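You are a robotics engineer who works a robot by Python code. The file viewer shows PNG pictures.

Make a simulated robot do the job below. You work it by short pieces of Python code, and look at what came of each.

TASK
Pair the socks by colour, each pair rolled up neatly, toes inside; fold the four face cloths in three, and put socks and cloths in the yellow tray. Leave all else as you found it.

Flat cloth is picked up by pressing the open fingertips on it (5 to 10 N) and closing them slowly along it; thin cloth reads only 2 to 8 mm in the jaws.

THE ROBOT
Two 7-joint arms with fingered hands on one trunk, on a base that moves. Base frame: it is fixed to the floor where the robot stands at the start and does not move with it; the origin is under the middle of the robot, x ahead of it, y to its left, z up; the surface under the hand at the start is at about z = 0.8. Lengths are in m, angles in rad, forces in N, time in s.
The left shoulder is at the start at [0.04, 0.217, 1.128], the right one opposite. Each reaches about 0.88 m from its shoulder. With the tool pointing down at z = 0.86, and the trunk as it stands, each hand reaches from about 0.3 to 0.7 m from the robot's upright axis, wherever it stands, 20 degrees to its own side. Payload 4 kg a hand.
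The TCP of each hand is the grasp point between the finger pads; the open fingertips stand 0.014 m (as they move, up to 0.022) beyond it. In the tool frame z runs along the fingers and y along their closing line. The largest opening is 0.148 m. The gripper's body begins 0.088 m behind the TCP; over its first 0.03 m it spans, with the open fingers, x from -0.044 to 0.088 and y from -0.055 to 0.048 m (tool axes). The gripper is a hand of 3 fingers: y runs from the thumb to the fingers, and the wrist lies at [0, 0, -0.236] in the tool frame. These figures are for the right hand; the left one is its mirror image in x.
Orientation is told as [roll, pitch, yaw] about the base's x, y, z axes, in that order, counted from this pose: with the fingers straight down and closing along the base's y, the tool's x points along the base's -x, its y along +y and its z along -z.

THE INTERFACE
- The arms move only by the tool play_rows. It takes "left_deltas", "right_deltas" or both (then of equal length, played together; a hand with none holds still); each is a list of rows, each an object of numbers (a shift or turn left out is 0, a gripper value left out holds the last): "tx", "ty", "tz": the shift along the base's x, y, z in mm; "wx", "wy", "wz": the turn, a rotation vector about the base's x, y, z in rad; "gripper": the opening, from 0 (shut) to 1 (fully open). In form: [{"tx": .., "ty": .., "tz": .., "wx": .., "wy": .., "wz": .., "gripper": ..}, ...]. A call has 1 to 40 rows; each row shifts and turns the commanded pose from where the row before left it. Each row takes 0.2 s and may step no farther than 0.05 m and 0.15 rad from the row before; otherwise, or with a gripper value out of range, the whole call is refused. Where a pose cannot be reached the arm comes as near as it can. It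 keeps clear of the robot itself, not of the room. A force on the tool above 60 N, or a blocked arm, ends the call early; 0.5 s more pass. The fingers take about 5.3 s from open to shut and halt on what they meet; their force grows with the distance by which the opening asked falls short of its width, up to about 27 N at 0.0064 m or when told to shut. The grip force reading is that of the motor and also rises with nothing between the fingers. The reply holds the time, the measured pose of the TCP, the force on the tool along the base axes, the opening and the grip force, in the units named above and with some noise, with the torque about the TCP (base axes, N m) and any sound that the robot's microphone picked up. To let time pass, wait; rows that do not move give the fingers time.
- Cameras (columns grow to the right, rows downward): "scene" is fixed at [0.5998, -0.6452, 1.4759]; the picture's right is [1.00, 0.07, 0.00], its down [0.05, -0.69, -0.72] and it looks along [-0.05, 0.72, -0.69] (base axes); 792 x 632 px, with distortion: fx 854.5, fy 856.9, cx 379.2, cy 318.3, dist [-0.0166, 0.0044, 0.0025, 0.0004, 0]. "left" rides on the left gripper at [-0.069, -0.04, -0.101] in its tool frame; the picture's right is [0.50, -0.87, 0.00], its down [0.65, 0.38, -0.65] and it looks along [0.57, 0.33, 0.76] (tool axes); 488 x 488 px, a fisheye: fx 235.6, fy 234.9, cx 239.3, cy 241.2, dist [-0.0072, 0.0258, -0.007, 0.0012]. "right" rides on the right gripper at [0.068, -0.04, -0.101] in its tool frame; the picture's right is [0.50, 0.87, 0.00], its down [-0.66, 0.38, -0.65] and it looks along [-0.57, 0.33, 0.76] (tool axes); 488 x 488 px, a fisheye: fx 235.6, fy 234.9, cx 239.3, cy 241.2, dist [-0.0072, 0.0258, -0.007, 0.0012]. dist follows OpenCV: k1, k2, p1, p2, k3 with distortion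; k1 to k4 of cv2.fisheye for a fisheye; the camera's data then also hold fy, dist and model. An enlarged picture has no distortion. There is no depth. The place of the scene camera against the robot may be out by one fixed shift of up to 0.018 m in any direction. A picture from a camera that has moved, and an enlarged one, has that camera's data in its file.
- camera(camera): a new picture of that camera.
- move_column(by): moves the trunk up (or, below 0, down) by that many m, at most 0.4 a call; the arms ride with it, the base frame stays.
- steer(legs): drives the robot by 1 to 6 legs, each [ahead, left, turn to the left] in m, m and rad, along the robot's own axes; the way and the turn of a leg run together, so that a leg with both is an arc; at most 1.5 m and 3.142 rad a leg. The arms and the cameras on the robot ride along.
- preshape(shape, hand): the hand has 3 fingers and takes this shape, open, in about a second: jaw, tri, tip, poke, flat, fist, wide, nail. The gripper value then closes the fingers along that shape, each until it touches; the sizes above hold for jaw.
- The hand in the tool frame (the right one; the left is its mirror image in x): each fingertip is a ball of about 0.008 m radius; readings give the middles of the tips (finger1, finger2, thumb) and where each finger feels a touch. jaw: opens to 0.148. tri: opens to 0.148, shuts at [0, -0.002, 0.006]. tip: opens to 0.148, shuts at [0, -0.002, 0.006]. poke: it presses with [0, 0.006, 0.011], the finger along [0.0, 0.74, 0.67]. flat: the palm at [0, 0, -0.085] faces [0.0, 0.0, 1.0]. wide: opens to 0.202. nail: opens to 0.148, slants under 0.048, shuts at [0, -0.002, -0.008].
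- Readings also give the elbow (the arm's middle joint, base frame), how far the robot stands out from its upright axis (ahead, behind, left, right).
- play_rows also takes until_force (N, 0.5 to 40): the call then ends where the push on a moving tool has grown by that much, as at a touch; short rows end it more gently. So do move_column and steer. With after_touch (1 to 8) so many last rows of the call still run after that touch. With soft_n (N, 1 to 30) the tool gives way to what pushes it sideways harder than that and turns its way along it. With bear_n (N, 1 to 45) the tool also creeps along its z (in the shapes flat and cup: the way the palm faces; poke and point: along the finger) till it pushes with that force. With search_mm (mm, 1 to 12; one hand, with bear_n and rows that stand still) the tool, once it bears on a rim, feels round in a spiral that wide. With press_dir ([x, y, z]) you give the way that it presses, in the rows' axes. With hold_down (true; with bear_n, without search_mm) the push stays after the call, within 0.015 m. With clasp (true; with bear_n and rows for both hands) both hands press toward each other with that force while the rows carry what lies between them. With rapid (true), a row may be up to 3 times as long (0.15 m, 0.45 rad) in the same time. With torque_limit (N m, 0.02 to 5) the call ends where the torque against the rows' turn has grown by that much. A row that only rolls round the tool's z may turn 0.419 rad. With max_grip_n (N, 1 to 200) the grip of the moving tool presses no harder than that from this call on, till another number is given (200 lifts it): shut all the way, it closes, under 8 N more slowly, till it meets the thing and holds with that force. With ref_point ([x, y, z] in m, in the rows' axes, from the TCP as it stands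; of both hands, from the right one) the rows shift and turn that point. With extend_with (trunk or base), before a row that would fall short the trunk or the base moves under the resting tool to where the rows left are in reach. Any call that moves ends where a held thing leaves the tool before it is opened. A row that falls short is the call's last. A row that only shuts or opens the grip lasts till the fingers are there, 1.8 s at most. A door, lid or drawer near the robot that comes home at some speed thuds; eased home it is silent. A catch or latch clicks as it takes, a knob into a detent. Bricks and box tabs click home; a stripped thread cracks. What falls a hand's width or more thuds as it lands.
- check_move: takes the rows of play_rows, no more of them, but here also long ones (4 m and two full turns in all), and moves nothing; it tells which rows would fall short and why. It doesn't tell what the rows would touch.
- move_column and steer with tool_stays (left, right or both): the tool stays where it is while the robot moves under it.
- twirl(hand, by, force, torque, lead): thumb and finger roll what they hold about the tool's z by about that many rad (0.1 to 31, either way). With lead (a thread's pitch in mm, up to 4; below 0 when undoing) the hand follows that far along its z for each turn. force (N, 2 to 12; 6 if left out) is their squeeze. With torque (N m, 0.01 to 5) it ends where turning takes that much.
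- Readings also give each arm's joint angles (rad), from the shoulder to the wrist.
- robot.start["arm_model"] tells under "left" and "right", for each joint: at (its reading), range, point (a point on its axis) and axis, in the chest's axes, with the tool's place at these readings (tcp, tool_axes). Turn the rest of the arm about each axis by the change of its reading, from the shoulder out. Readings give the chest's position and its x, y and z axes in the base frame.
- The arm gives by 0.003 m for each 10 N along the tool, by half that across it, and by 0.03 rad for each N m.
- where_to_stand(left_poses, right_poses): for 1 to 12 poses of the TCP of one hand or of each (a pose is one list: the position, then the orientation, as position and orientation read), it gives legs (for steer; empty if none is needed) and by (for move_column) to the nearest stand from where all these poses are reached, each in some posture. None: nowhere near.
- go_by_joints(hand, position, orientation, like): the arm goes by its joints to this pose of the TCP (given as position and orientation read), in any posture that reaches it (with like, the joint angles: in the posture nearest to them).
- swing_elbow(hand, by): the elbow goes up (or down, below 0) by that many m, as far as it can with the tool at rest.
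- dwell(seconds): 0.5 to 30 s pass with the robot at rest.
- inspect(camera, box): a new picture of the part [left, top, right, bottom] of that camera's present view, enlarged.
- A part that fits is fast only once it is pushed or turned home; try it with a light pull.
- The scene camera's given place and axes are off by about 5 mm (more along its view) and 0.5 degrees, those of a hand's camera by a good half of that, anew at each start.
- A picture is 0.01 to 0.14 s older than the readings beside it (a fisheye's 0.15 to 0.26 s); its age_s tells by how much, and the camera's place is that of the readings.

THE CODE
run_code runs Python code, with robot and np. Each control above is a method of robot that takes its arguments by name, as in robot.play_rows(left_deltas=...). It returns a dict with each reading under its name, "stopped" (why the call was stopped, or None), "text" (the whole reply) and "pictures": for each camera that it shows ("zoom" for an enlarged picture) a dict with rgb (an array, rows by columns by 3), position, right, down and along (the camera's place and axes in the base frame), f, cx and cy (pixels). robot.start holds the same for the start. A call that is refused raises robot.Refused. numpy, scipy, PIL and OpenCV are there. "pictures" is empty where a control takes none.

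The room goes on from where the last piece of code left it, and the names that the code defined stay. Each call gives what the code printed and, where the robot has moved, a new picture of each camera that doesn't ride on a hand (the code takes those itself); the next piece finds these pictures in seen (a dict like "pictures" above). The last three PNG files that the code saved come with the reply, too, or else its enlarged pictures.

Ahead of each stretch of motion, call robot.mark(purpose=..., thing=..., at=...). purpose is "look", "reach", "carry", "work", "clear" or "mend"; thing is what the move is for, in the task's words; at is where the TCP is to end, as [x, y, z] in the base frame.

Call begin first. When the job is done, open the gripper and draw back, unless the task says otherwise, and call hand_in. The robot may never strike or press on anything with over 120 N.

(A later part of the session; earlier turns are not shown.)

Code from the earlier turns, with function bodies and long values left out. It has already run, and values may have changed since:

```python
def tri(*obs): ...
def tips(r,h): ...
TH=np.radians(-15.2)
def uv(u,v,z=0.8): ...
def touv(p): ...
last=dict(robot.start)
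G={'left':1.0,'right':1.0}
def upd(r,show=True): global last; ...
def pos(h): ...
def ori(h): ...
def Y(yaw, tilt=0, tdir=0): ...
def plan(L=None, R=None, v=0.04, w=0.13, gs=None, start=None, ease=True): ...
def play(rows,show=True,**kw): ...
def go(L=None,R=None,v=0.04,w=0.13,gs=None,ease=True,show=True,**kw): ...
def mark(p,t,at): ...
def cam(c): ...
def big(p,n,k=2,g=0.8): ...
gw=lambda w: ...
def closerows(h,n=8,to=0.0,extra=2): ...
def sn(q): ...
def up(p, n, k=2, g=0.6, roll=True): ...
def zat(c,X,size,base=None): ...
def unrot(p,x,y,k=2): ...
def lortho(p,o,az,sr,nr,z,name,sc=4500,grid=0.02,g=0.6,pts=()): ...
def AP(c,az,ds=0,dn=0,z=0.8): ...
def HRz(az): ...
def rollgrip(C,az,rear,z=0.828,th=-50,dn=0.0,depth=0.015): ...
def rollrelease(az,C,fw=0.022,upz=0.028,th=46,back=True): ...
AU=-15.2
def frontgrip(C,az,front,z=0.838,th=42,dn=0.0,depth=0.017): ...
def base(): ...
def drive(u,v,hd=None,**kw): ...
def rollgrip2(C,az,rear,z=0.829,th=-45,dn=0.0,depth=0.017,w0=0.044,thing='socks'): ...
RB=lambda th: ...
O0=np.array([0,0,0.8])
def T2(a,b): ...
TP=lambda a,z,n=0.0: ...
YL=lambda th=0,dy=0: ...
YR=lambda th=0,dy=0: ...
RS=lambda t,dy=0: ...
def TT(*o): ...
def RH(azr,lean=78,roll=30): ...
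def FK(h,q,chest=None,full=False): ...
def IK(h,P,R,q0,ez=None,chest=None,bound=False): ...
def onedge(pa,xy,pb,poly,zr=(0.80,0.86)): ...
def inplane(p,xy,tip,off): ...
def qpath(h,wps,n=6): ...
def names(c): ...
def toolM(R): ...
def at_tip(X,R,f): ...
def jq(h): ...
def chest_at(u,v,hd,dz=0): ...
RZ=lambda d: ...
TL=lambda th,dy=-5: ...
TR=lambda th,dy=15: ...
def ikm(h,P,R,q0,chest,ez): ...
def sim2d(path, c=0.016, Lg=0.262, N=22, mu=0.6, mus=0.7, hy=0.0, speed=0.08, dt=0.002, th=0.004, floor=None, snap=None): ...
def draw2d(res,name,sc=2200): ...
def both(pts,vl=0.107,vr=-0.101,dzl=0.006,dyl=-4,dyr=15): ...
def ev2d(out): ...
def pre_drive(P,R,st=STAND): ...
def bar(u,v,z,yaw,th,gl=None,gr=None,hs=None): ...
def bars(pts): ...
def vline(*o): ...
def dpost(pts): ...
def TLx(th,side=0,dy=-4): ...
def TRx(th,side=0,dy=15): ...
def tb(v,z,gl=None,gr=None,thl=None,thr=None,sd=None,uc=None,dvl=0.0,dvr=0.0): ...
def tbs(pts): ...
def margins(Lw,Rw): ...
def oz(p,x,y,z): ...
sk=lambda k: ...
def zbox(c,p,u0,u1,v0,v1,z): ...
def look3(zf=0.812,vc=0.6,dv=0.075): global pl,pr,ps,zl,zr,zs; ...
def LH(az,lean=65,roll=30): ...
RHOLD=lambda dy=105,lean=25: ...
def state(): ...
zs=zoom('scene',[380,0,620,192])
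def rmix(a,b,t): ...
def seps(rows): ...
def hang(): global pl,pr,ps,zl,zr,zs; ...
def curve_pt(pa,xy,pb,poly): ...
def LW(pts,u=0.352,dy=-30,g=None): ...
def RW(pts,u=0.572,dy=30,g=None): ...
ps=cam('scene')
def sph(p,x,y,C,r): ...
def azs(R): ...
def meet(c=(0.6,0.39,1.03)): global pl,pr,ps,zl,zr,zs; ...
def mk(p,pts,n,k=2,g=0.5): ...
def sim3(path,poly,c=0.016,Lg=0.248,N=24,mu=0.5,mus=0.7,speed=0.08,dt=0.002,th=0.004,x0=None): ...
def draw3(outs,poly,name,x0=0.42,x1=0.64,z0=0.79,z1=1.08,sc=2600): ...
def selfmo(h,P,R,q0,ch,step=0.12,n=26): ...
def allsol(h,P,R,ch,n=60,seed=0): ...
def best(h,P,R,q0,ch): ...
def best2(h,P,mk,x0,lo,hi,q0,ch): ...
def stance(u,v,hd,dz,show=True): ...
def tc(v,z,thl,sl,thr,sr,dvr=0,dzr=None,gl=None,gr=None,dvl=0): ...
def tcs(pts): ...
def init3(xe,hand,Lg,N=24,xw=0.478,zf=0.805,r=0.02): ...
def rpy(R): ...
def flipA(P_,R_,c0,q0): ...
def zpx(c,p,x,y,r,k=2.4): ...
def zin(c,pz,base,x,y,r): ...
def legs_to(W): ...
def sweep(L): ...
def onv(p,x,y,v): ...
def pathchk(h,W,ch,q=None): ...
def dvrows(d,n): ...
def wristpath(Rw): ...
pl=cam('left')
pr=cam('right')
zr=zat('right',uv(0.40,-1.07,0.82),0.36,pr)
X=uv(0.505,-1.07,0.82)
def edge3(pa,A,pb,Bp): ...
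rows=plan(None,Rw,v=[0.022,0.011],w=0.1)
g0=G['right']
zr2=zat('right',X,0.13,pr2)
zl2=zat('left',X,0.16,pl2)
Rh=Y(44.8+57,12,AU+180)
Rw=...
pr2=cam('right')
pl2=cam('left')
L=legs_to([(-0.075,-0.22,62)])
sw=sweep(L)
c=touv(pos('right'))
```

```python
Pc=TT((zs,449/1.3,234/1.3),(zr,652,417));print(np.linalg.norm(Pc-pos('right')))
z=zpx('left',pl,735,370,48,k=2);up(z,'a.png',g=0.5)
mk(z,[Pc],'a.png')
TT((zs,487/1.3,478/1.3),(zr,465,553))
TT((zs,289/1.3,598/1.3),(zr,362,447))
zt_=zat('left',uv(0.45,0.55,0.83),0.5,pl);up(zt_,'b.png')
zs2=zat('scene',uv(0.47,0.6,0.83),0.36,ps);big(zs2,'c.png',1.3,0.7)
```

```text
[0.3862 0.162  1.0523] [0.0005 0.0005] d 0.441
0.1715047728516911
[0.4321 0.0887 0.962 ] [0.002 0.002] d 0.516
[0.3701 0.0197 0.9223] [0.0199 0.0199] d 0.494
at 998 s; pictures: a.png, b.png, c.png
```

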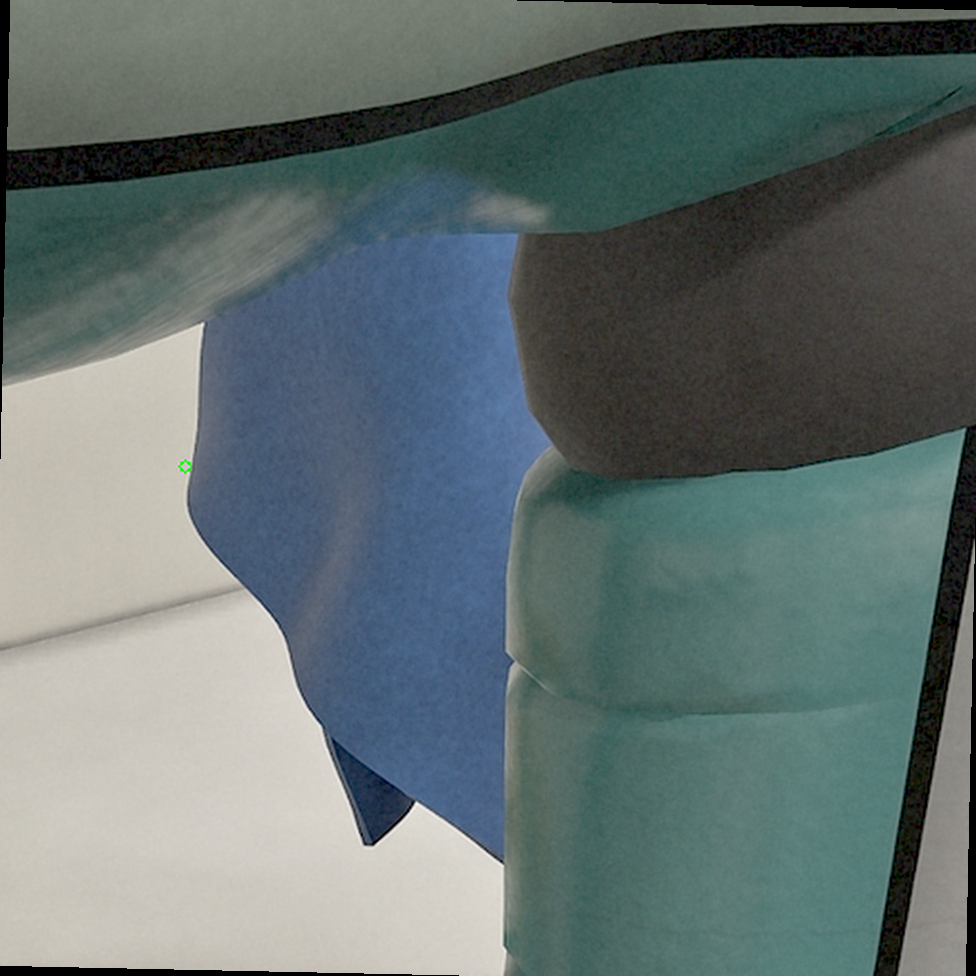

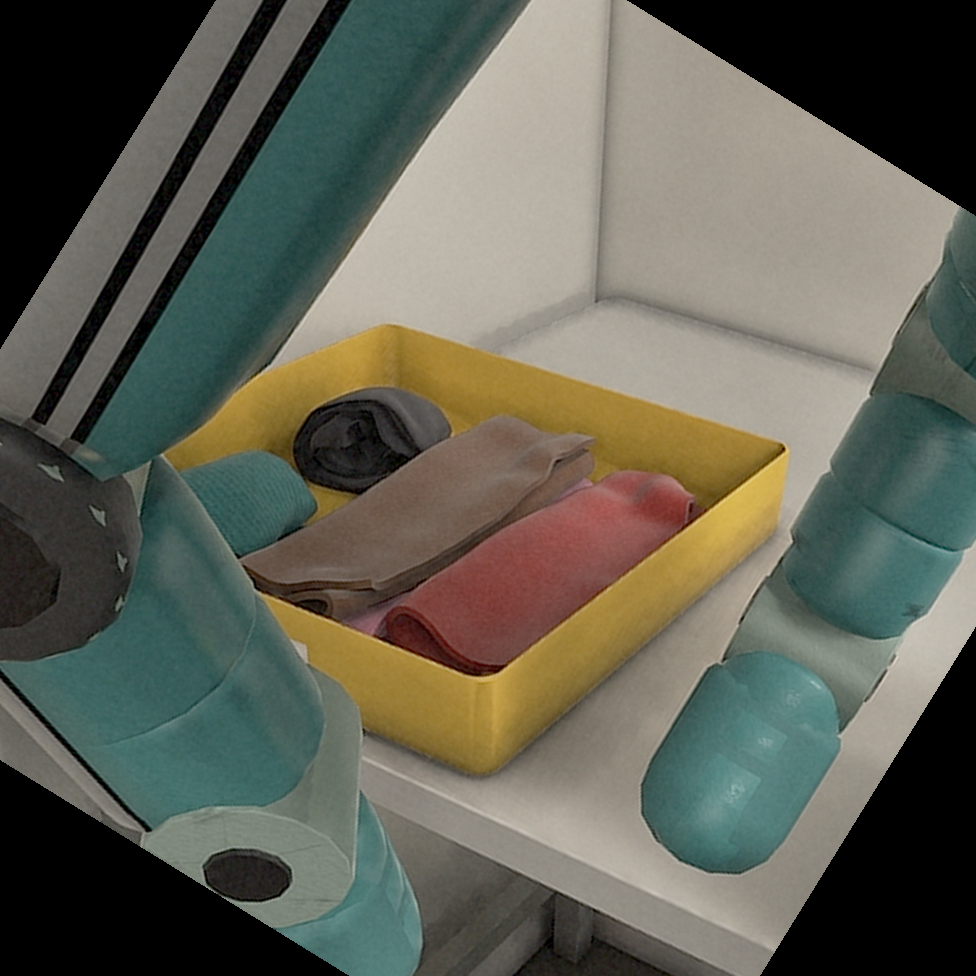

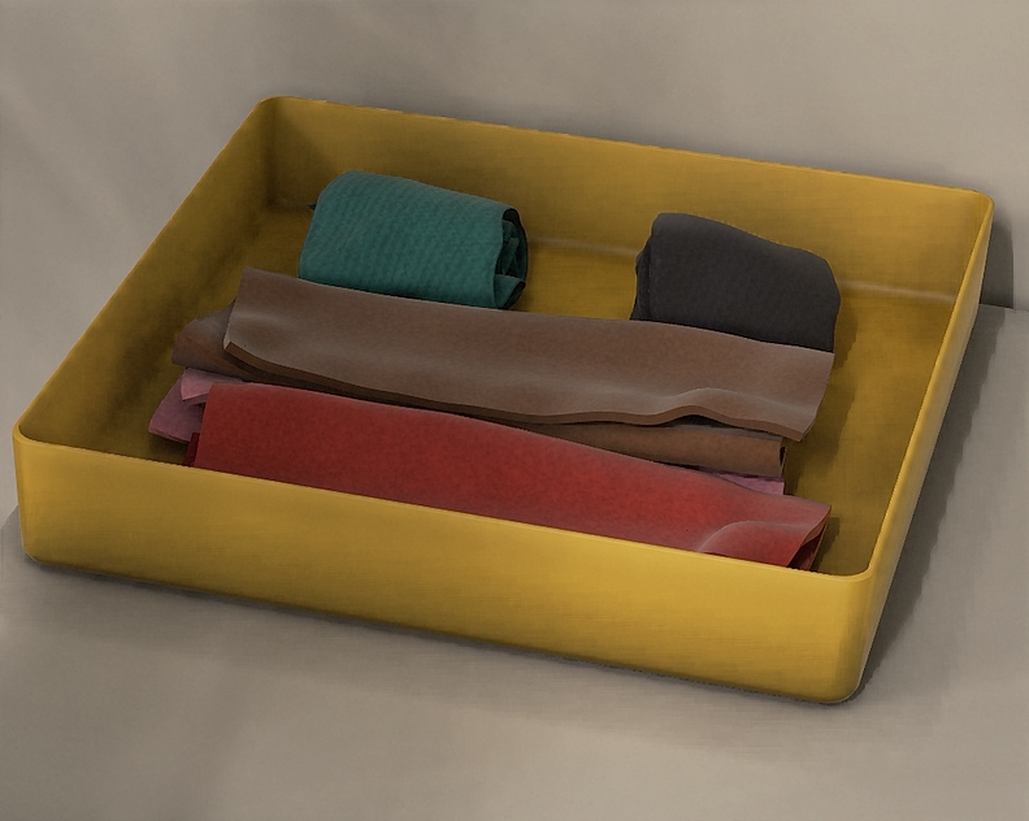

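```python
print(azs(ori('right')),azs(LH(-45,50,30)),azs(ori('left')))
r0=ori('right');l0=ori('left')
Rr=Y(44.8+227,15,AU-10)
Rw=[(uv(0.38,0.065,1.21),Y(44.8+165,13,AU-72),None),(uv(0.40,0.03,1.21),Rr,None)]
Ll=LH(-42,50,30)
Lw=[(uv(0.11,0.16,1.115),rmix(l0,Ll,0.5),None),(uv(0.262,0.085,1.10),Ll,gw(0.04))]
margins(Lw,Rw)
ch=(np.array(last['chest position']),np.array(last['chest axes']).T)
pathchk('right',[w[:2] for w in Rw],ch);pathchk('left',[w[:2] for w in Lw],ch)
rows=plan(Lw,Rw,v=0.035,w=0.12);print(len(rows['left_deltas']),robot.check_move(**rows)['text'])
```

```text
[(-19, np.float64(0.1)), (-108, np.float64(-0.19)), (45, np.float64(-0.98))] [(-45, np.float64(0.77)), (-135, np.float64(0.0)), (-45, np.float64(-0.64))] [(36, np.float64(0.22)), (-50, np.float64(-0.24)), (85, np.float64(-0.95))]
   l j4:0.43 d0.16 | j2:0.60 d0.18
   r j1:0.52 | j3:0.41
   r [0.38 0.06 1.21] [ 2.33  0.9  -1.82  1.67 -1.74  2.03 -1.15] j1:0.64 e0 elbow [ 0.45 -0.24  1.34] wrist [0.4  0.01 1.44]
   r [0.4  0.03 1.21] [ 2.36  0.9  -1.96  1.47 -1.67  2.25 -2.54] j7:0.46 e0 elbow [ 0.45 -0.24  1.34] wrist [0.46 0.02 1.44]
   l [0.11 0.16 1.12] [ 1.96  0.55 -1.55  2.09 -1.78  1.35  1.69] j4:0.43 e0 elbow [-0.27  0.26  1.3 ] wrist [-0.    0.16  1.32]
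   l [0.26 0.08 1.1 ] [ 1.9   0.22 -1.8   1.62 -0.85  0.8   0.53] j2:0.62 e0 elbow [-0.15  0.24  1.29] wrist [0.13 0.21 1.25]
20 every row is in reach
left fingertips at the last pose, as now bent (base frame): [[0.257, 0.015, 1.077], [0.274, -0.01, 1.114], [0.3, 0.025, 1.096]]
right fingertips at the last pose, as now bent (base frame): [[0.396, -0.067, 1.207], [0.395, -0.083, 1.207], [0.386, -0.076, 1.21]]
at 998 s; pictures: scene
```

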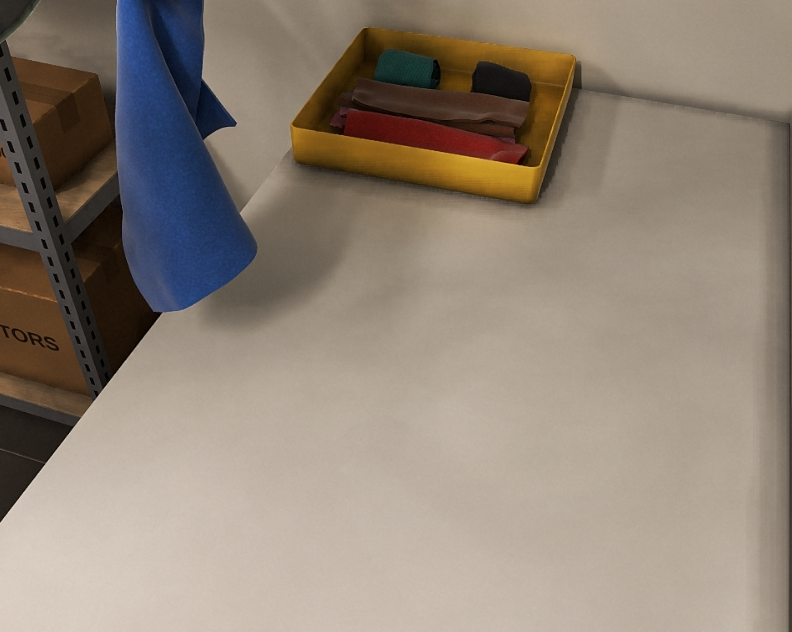

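```python
Rr=Y(44.8+236,15,AU-2)
Rw=[(uv(0.38,0.065,1.21),Y(44.8+169,13,AU-68),None),(uv(0.40,0.03,1.21),Rr,None)]
Ll=LH(-33,50,30)
Lw=[(uv(0.10,0.14,1.11),rmix(l0,Ll,0.5),None),(uv(0.255,0.055,1.09),Ll,gw(0.04))]
rows=plan(Lw,Rw,v=0.035,w=0.12);t=robot.check_move(**rows)['text'];print(t[:100])
if 'every row' in t:
    mark('reach','light-blue face cloth',Lw[-1][0]);r=play(rows);robot.dwell(seconds=0.6);meet((0.37,0.02,1.05))
```

```text
every row is in reach
left fingertips at the last pose, as now bent (base frame): [[0.242, -0.015, 1
t=1003.9 stop=None
 l p=[0.2598, -0.0135, 1.0899] o=[0.0, 0.87, 2.31] F=[0.4, 0.9, 0.3] w=0.0384 gf=0.0
 r p=[0.3949, -0.0764, 1.2102] o=[-0.23, 0.12, -1.4] F=[2.2, -0.6, -1.7] w=0.0150 gf=26.8 | left joints allow a turn about the tool's z of: [4.189, -1.745] ; right joints allow a turn about the tool's z of: [5.934, -0.175] ; stops so far: 1
L [0.254 0.055 1.09 ] R [0.401 0.03  1.21 ] post 0.148 [ 1.65  0.26 -1.44  1.88 -1.66  0.95  1.26] [ 2.33  0.9  -1.9   1.46 -1.75  2.35 -2.74]
at 1005 s; pictures: scene, a.png, b.png, c.png
```

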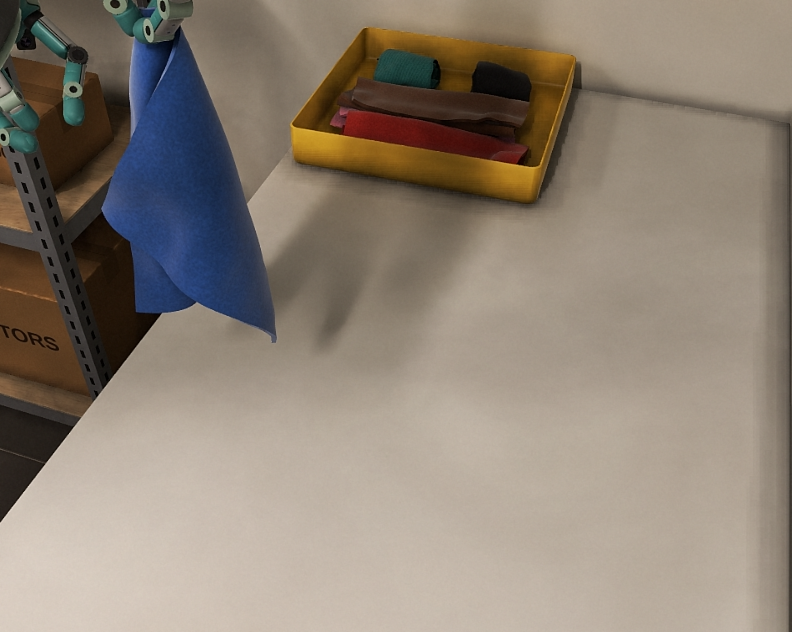

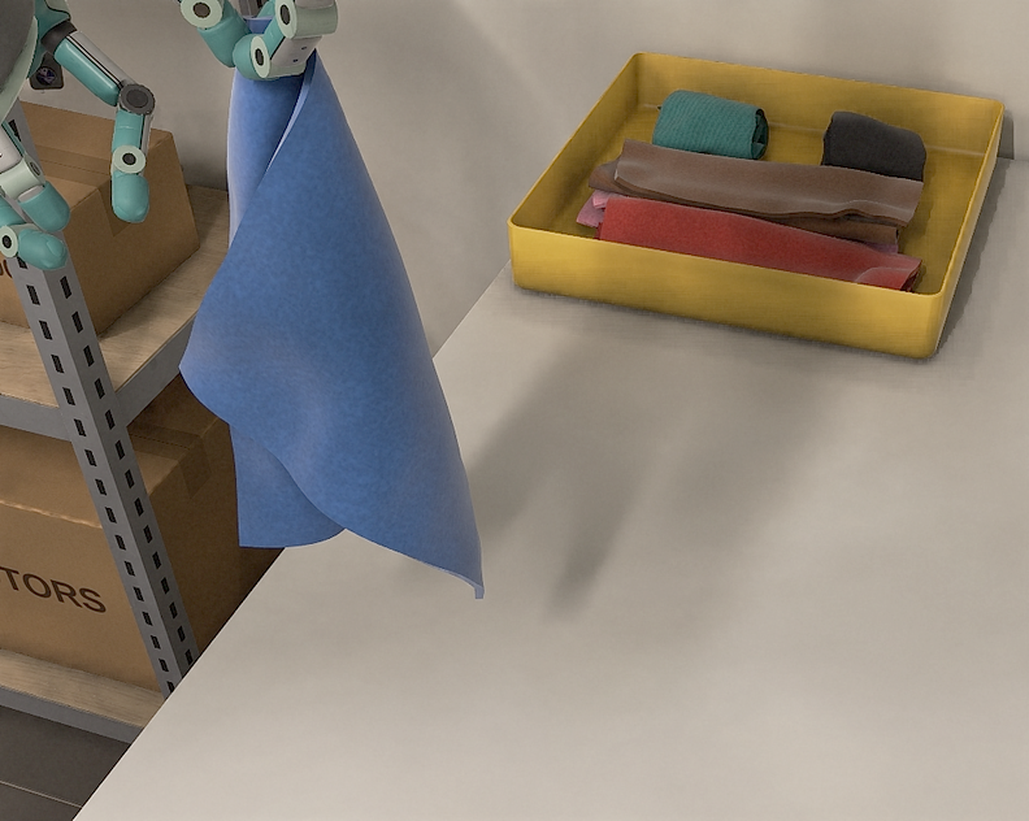

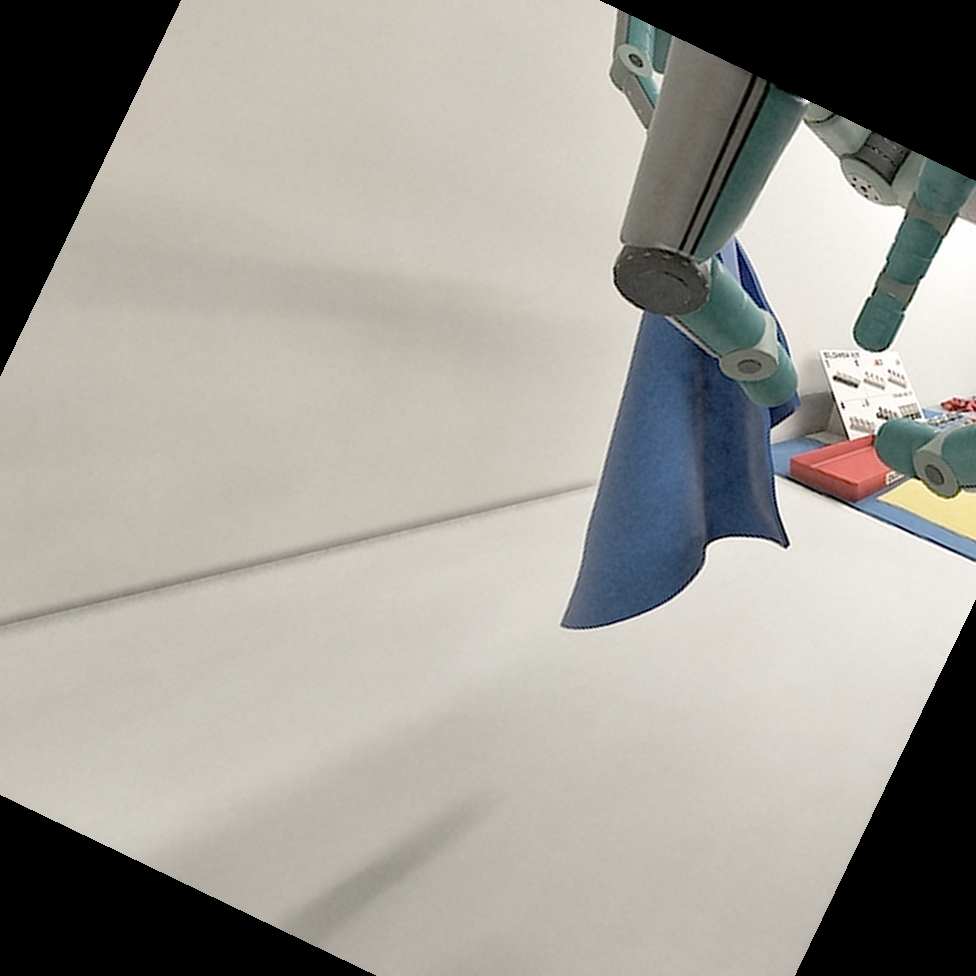

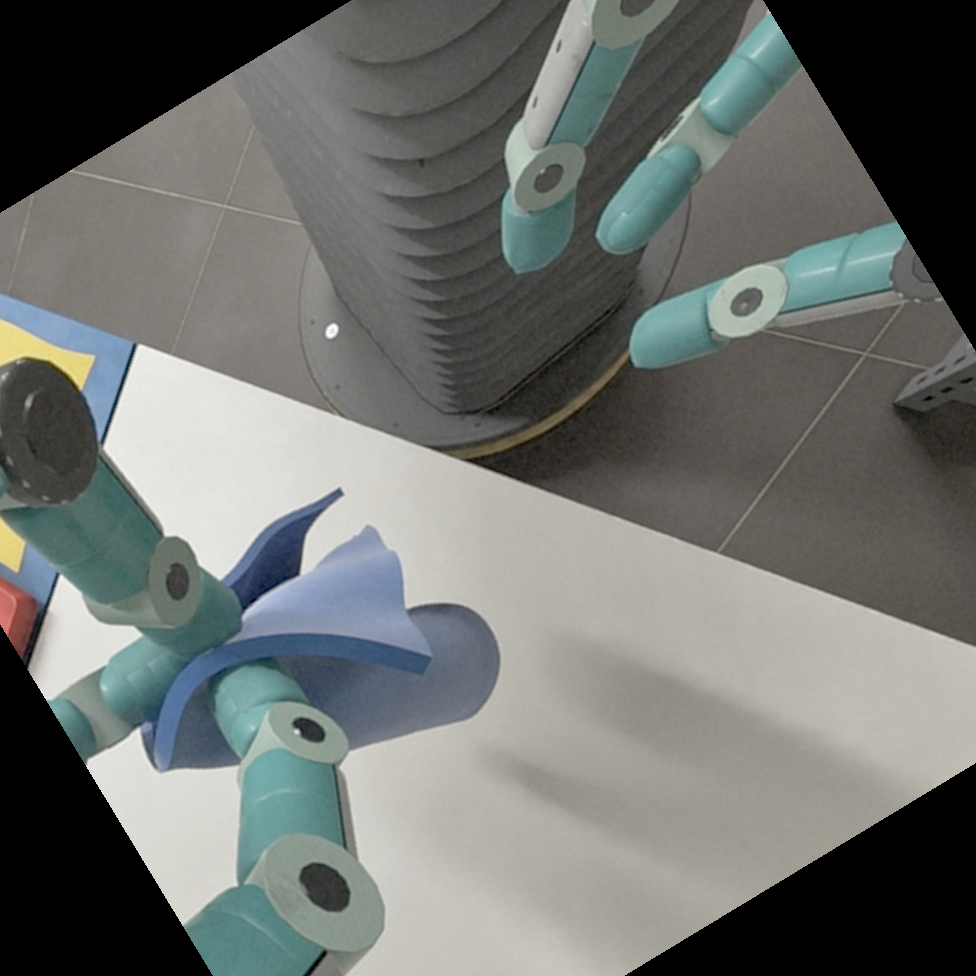

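```python
Pc=TT((zs,180/1.3,370/1.3),(zr,338,491))
z=zat('left',Pc,0.1,pl);mk(z,[Pc],'a.png')
z2=zat('right',Pc,0.1,pr);up(z2,'b.png',g=0.5)
lortho(z2,O0,AU,(0.29,0.41),(-0.05,0.07),Pc[2],'c.png',sc=7000,grid=0.01,g=0.6)
print(touv(pr['position']),touv(pl['position']))
```

```text
[ 0.345  -0.0073  1.0559] [0.0008 0.0008] d 0.115
[0.3641 0.0725 1.3252] [0.1726 0.1536 1.1026]
at 1005 s; pictures: a.png, b.png, c.png
```

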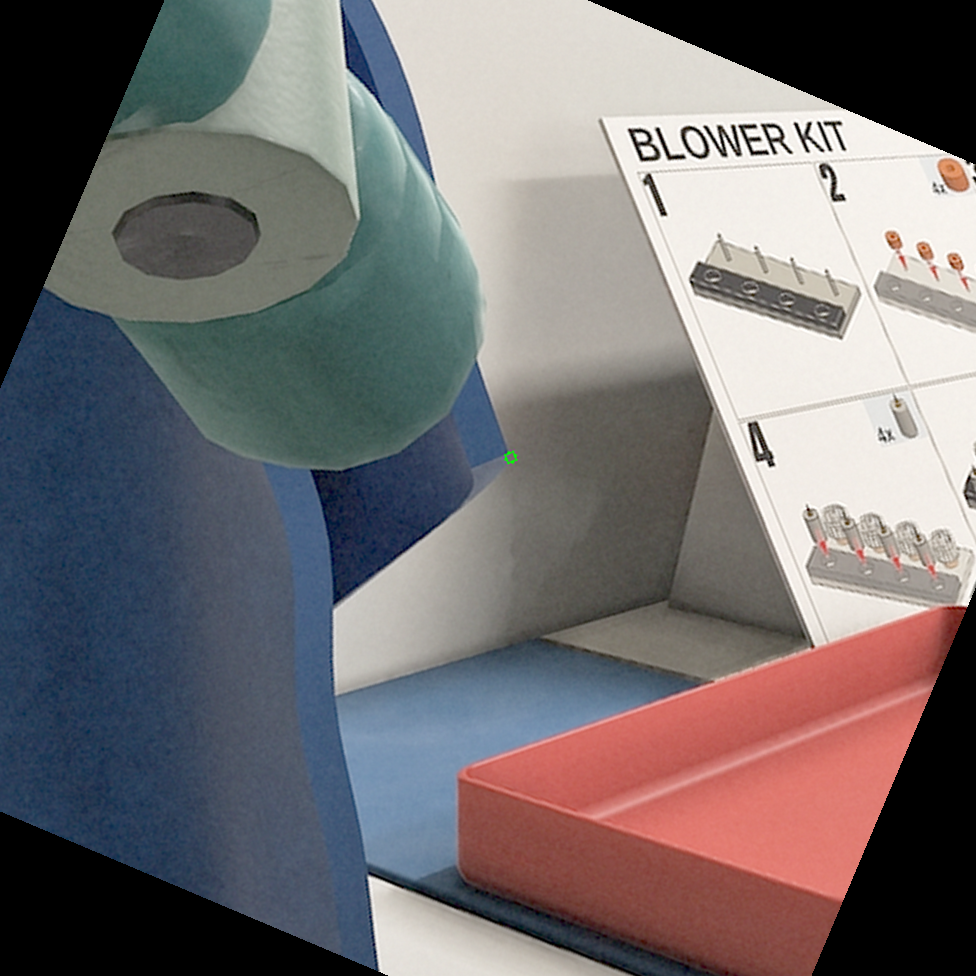

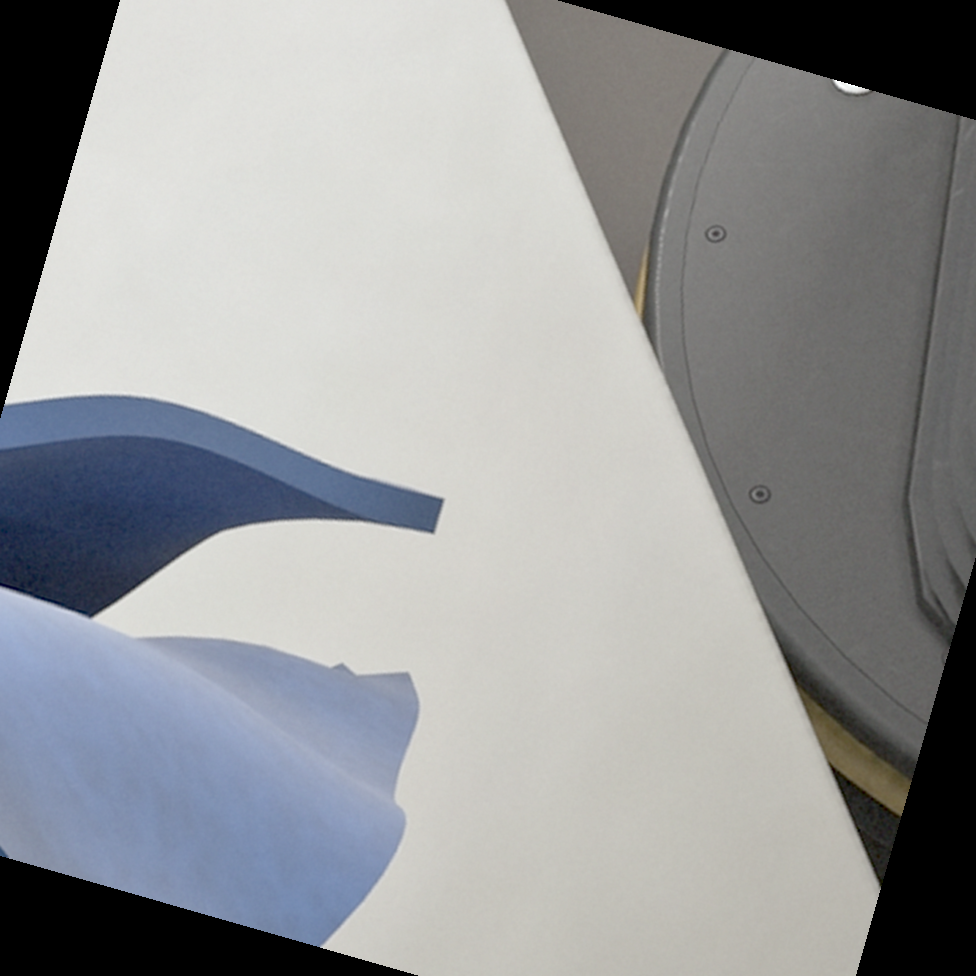

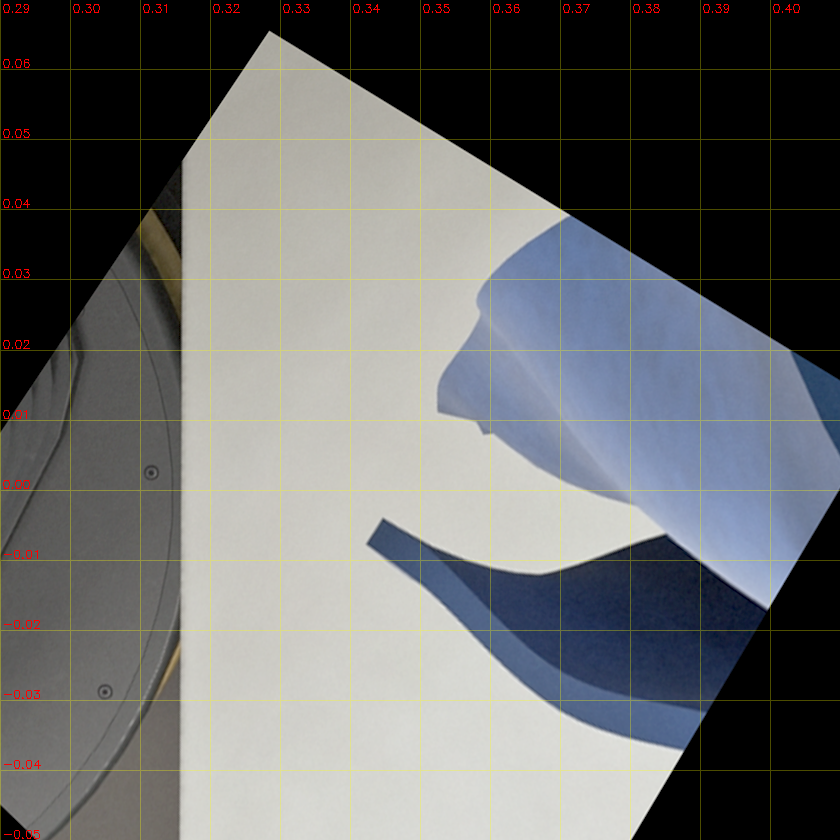

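```python
print('side');edge3(z,[(290,472),(312,560),(317,700),(335,850),(358,970)],z2,[(325,945),(370,885),(403,825),(395,795),(405,745),(418,700),(410,673),(355,673),(340,665)])
print('top');
def edge3s(A,pb,Bp):
    Bp=np.array(Bp,float);s=np.linspace(0,len(Bp)-1,200);Bd=np.c_[np.interp(s,np.arange(len(Bp)),Bp[:,0]),np.interp(s,np.arange(len(Bp)),Bp[:,1])]
    for a in A:
        o=[tri((zs,a[0]/1.3,a[1]/1.3),(pb,*unrot(pb,*b))) for b in Bd];e=np.array([x[1][0] for x in o]);i=e.argmin();print(a,touv(o[i][0]).round(4),round(e[i],4),Bd[i].round())
edge3s([(190,335),(205,298),(222,263)],z2,[(443,498),(360,476),(280,440),(200,410),(120,396),(10,405)])
print('low');edge3s([(195,398),(225,418)],z2,[(434,532),(380,521),(300,518),(225,530),(160,570),(92,616)])
```

```text
side
(290, 472) [0.3533 0.0159 1.0567] 0.0 [415. 710.]
(312, 560) [0.3527 0.0136 1.0471] 0.0 [416. 708.]
(317, 700) [0.3534 0.0125 1.0319] 0.0 [410. 726.]
(335, 850) [0.3535 0.0101 1.0151] 0.0 [408. 735.]
(358, 970) [0.3531 0.0074 1.0012] 0.0001 [408. 735.]
top
(190, 335) [ 0.3656 -0.0168  1.0871] 0.0 [193. 409.]
(205, 298) [ 0.3774 -0.0143  1.108 ] 0.0 [ 63. 401.]
(222, 263) [ 0.3832 -0.008   1.1236] 0.0024 [ 10. 405.]
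low
(195, 398) [ 0.3547 -0.0127  1.0453] 0.0 [329. 519.]
(225, 418) [ 0.3717 -0.0158  1.0396] 0.0 [191. 551.]
at 1005 s; pictures: none, as the robot has not moved
```

```python
Lg_=LH(-15,60,30);Pg=uv(0.365,-0.0195,1.064);tz_=toolM(Lg_)[:,2]
Lw=[(Pg-0.05*tz_,Lg_,gw(0.028)),(Pg,Lg_,gw(0.027))]
margins(Lw,None)
mark('reach','light-blue face cloth',Pg)
rows=plan(Lw,None,v=[0.022,0.012],w=0.1)
g0=G['left'];G['left']=gw(0.027);rows['left_deltas']+=closerows('left',5,extra=3);G['left']=g0
t=robot.check_move(**rows)['text'];print(t[:100])
if 'every row' in t:
    r=play(rows);meet((0.37,0.0,1.06));up(zat('left',pos('left'),0.1,pl),'b.png',g=0.5);up(zat('right',pos('left'),0.14,pr),'c.png',g=0.5)
```

```text
l j5:0.34 d0.19 | j5:0.32 d0.21
every row is in reach
left fingertips at the last pose, as now bent (base frame): [[0.334, -0.123, 1
t=1009.9 stop=None
 l p=[0.3469, -0.1141, 1.0634] o=[0.0, 1.05, 2.61] F=[-0.7, 1.2, 1.2] w=0.0141 gf=26.9
 r p=[0.395, -0.0765, 1.2102] o=[-0.23, 0.12, -1.4] F=[1.9, -0.5, -1.5] w=0.0150 gf=27.0 | left joints allow a turn about the tool's z of: [6.109, -1.571] ; stops so far: 1
L [ 0.365 -0.019  1.063] R [0.401 0.03  1.21 ] post 0.207 [ 1.52 -0.06 -1.5   1.86 -2.53  0.93  2.13] [ 2.33  0.89 -1.9   1.46 -1.75  2.35 -2.74]
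at 1014 s; pictures: scene, a.png, b.png, c.png
```

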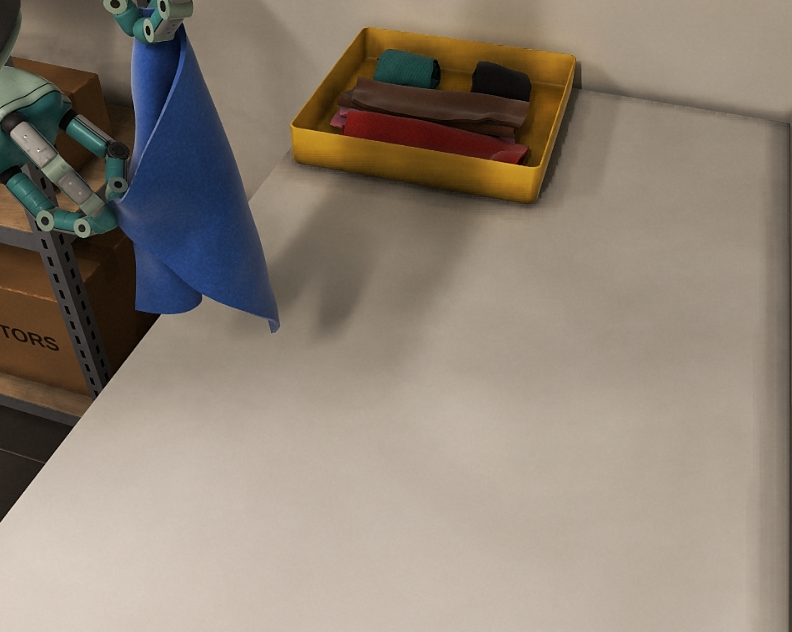

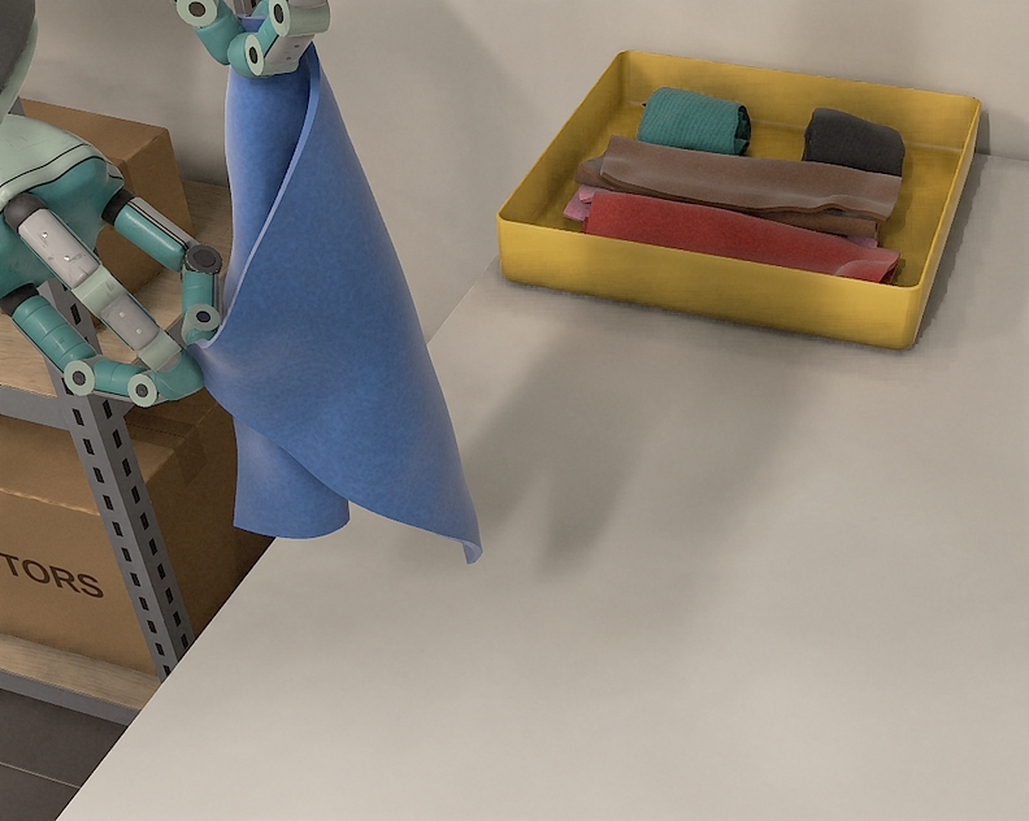

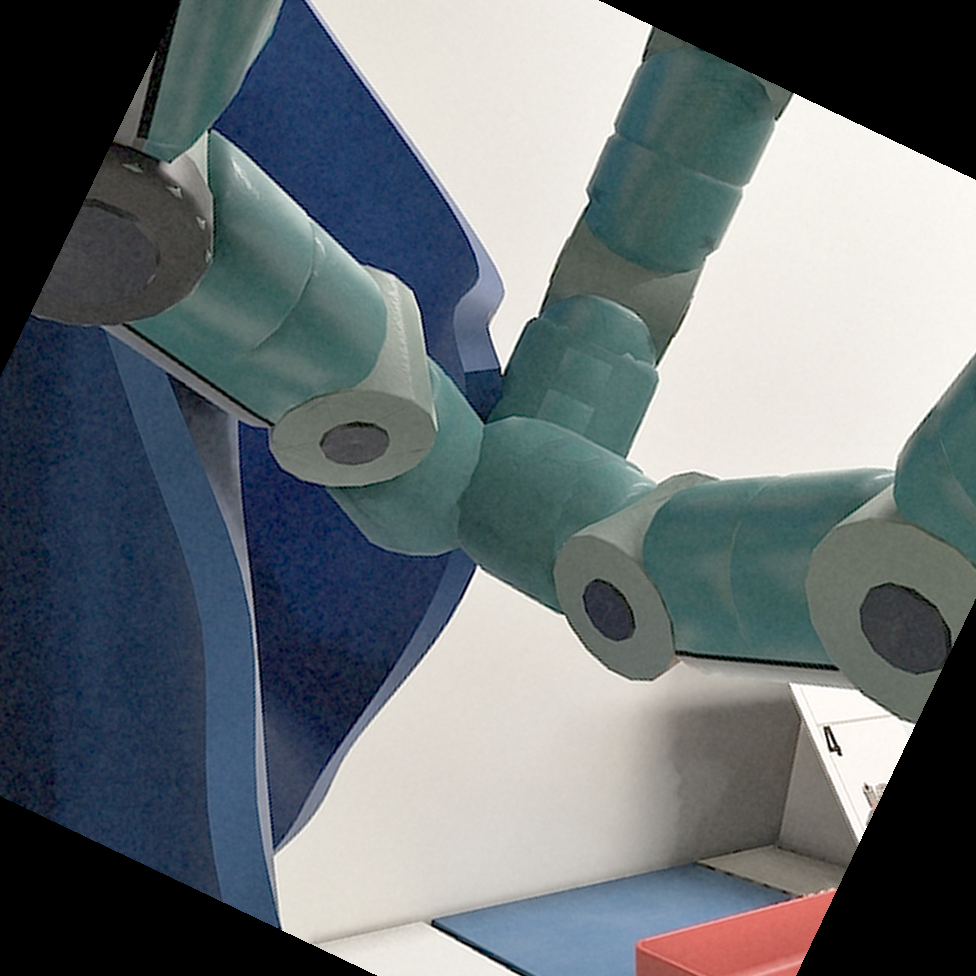

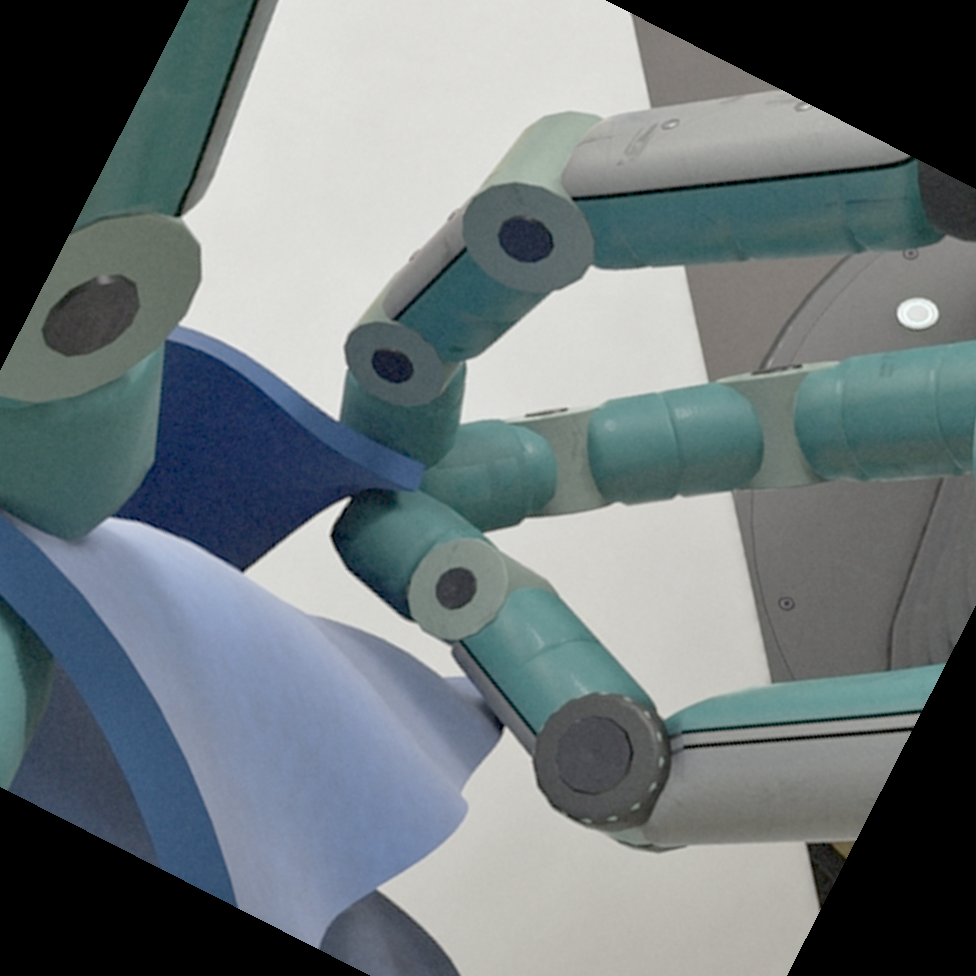

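```python
za=zat('left',pos('left'),0.1,pl);zb=zat('right',pos('left'),0.14,pr)
Tp=TT((za,485,372),(zb,422,476))
print([touv(t).round(4) for t in tips(last,'left')]);print(last.get('left_touch'),last['text'])
zc=zat('scene',pos('left'),0.07,ps);big(zc,'a.png',1.3,0.55)
up(zat('left',pos('left')+0.008*tz_,0.045,pl),'b.png',g=0.45);up(zat('right',pos('left'),0.06,pr),'c.png',g=0.45)
```

```text
[ 0.362  -0.0174  1.075 ] [0.0011 0.0011] d 0.012
[array([ 0.3618, -0.0184,  1.0604]), array([ 0.3666, -0.0255,  1.0672]), array([ 0.3689, -0.0112,  1.0622])]
[[-0.0076, 0.0113, 0.0133], [0.0144, 0.0149, 0.0133], None] time_s: 1009.9
left_position: [0.3469, -0.1141, 1.0634]
left_orientation: [0.005, 1.051, 2.613]
left_force: [-0.7, 1.2, 1.2]
left_mean force: [-0.73, 1.34, 1.21]
left_moment: [0.03, 0.14, -0.13]
left_grip_width: 0.0141
left_gripper_force: 26.9
left_shape: jaw
left_fingertips: [[-0.0041, 0.0, -0.0011], [0.005, 0.0056, 0.0012], [0.0, -0.0088, 0.0023]]
left_joint angles: [1.522, -0.058, -1.499, 1.861, -2.527, 0.934, 2.133]
left_elbow: [0.009, 0.218, 1.16]
right_position: [0.395, -0.0765, 1.2102]
right_orientation: [-0.234, 0.12, -1.395]
right_force: [1.9, -0.5, -1.5]
right_mean force: [1.83, -0.35, -1.55]
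right_moment: [0.11, 0.35, 0.01]
right_grip_width: 0.015
right_gripper_force: 27.0
right_shape: jaw
right_fingertips: [[0.008, 0.0049, 0.0033], [-0.0074, -0.0013, 0.0007], [-0.0006, -0.0078, 0.0024]]
right_joint angles: [2.33, 0.894, -1.904, 1.456, -1.747, 2.353, -2.742]
right_elbow: [0.373, -0.347, 1.341]
left joints allow a turn about the tool's z of: [6.109, -1.571]
trunk travel left (down, up): [-0.347, 0.159]
robot x, y, heading: [-0.1434, -0.1941, 0.839]
stands out: [0.52, 0.28, 0.28, 0.56]
chest position: [-0.1335, -0.1887, 1.1751]
chest axes: [[0.6724, 0.7402, -0.0043], [-0.7402, 0.6724, 0.0021], [0.0045, 0.0018, 1.0]]
stops so far: 1
at 1014 s; pictures: a.png, b.png, c.png
```

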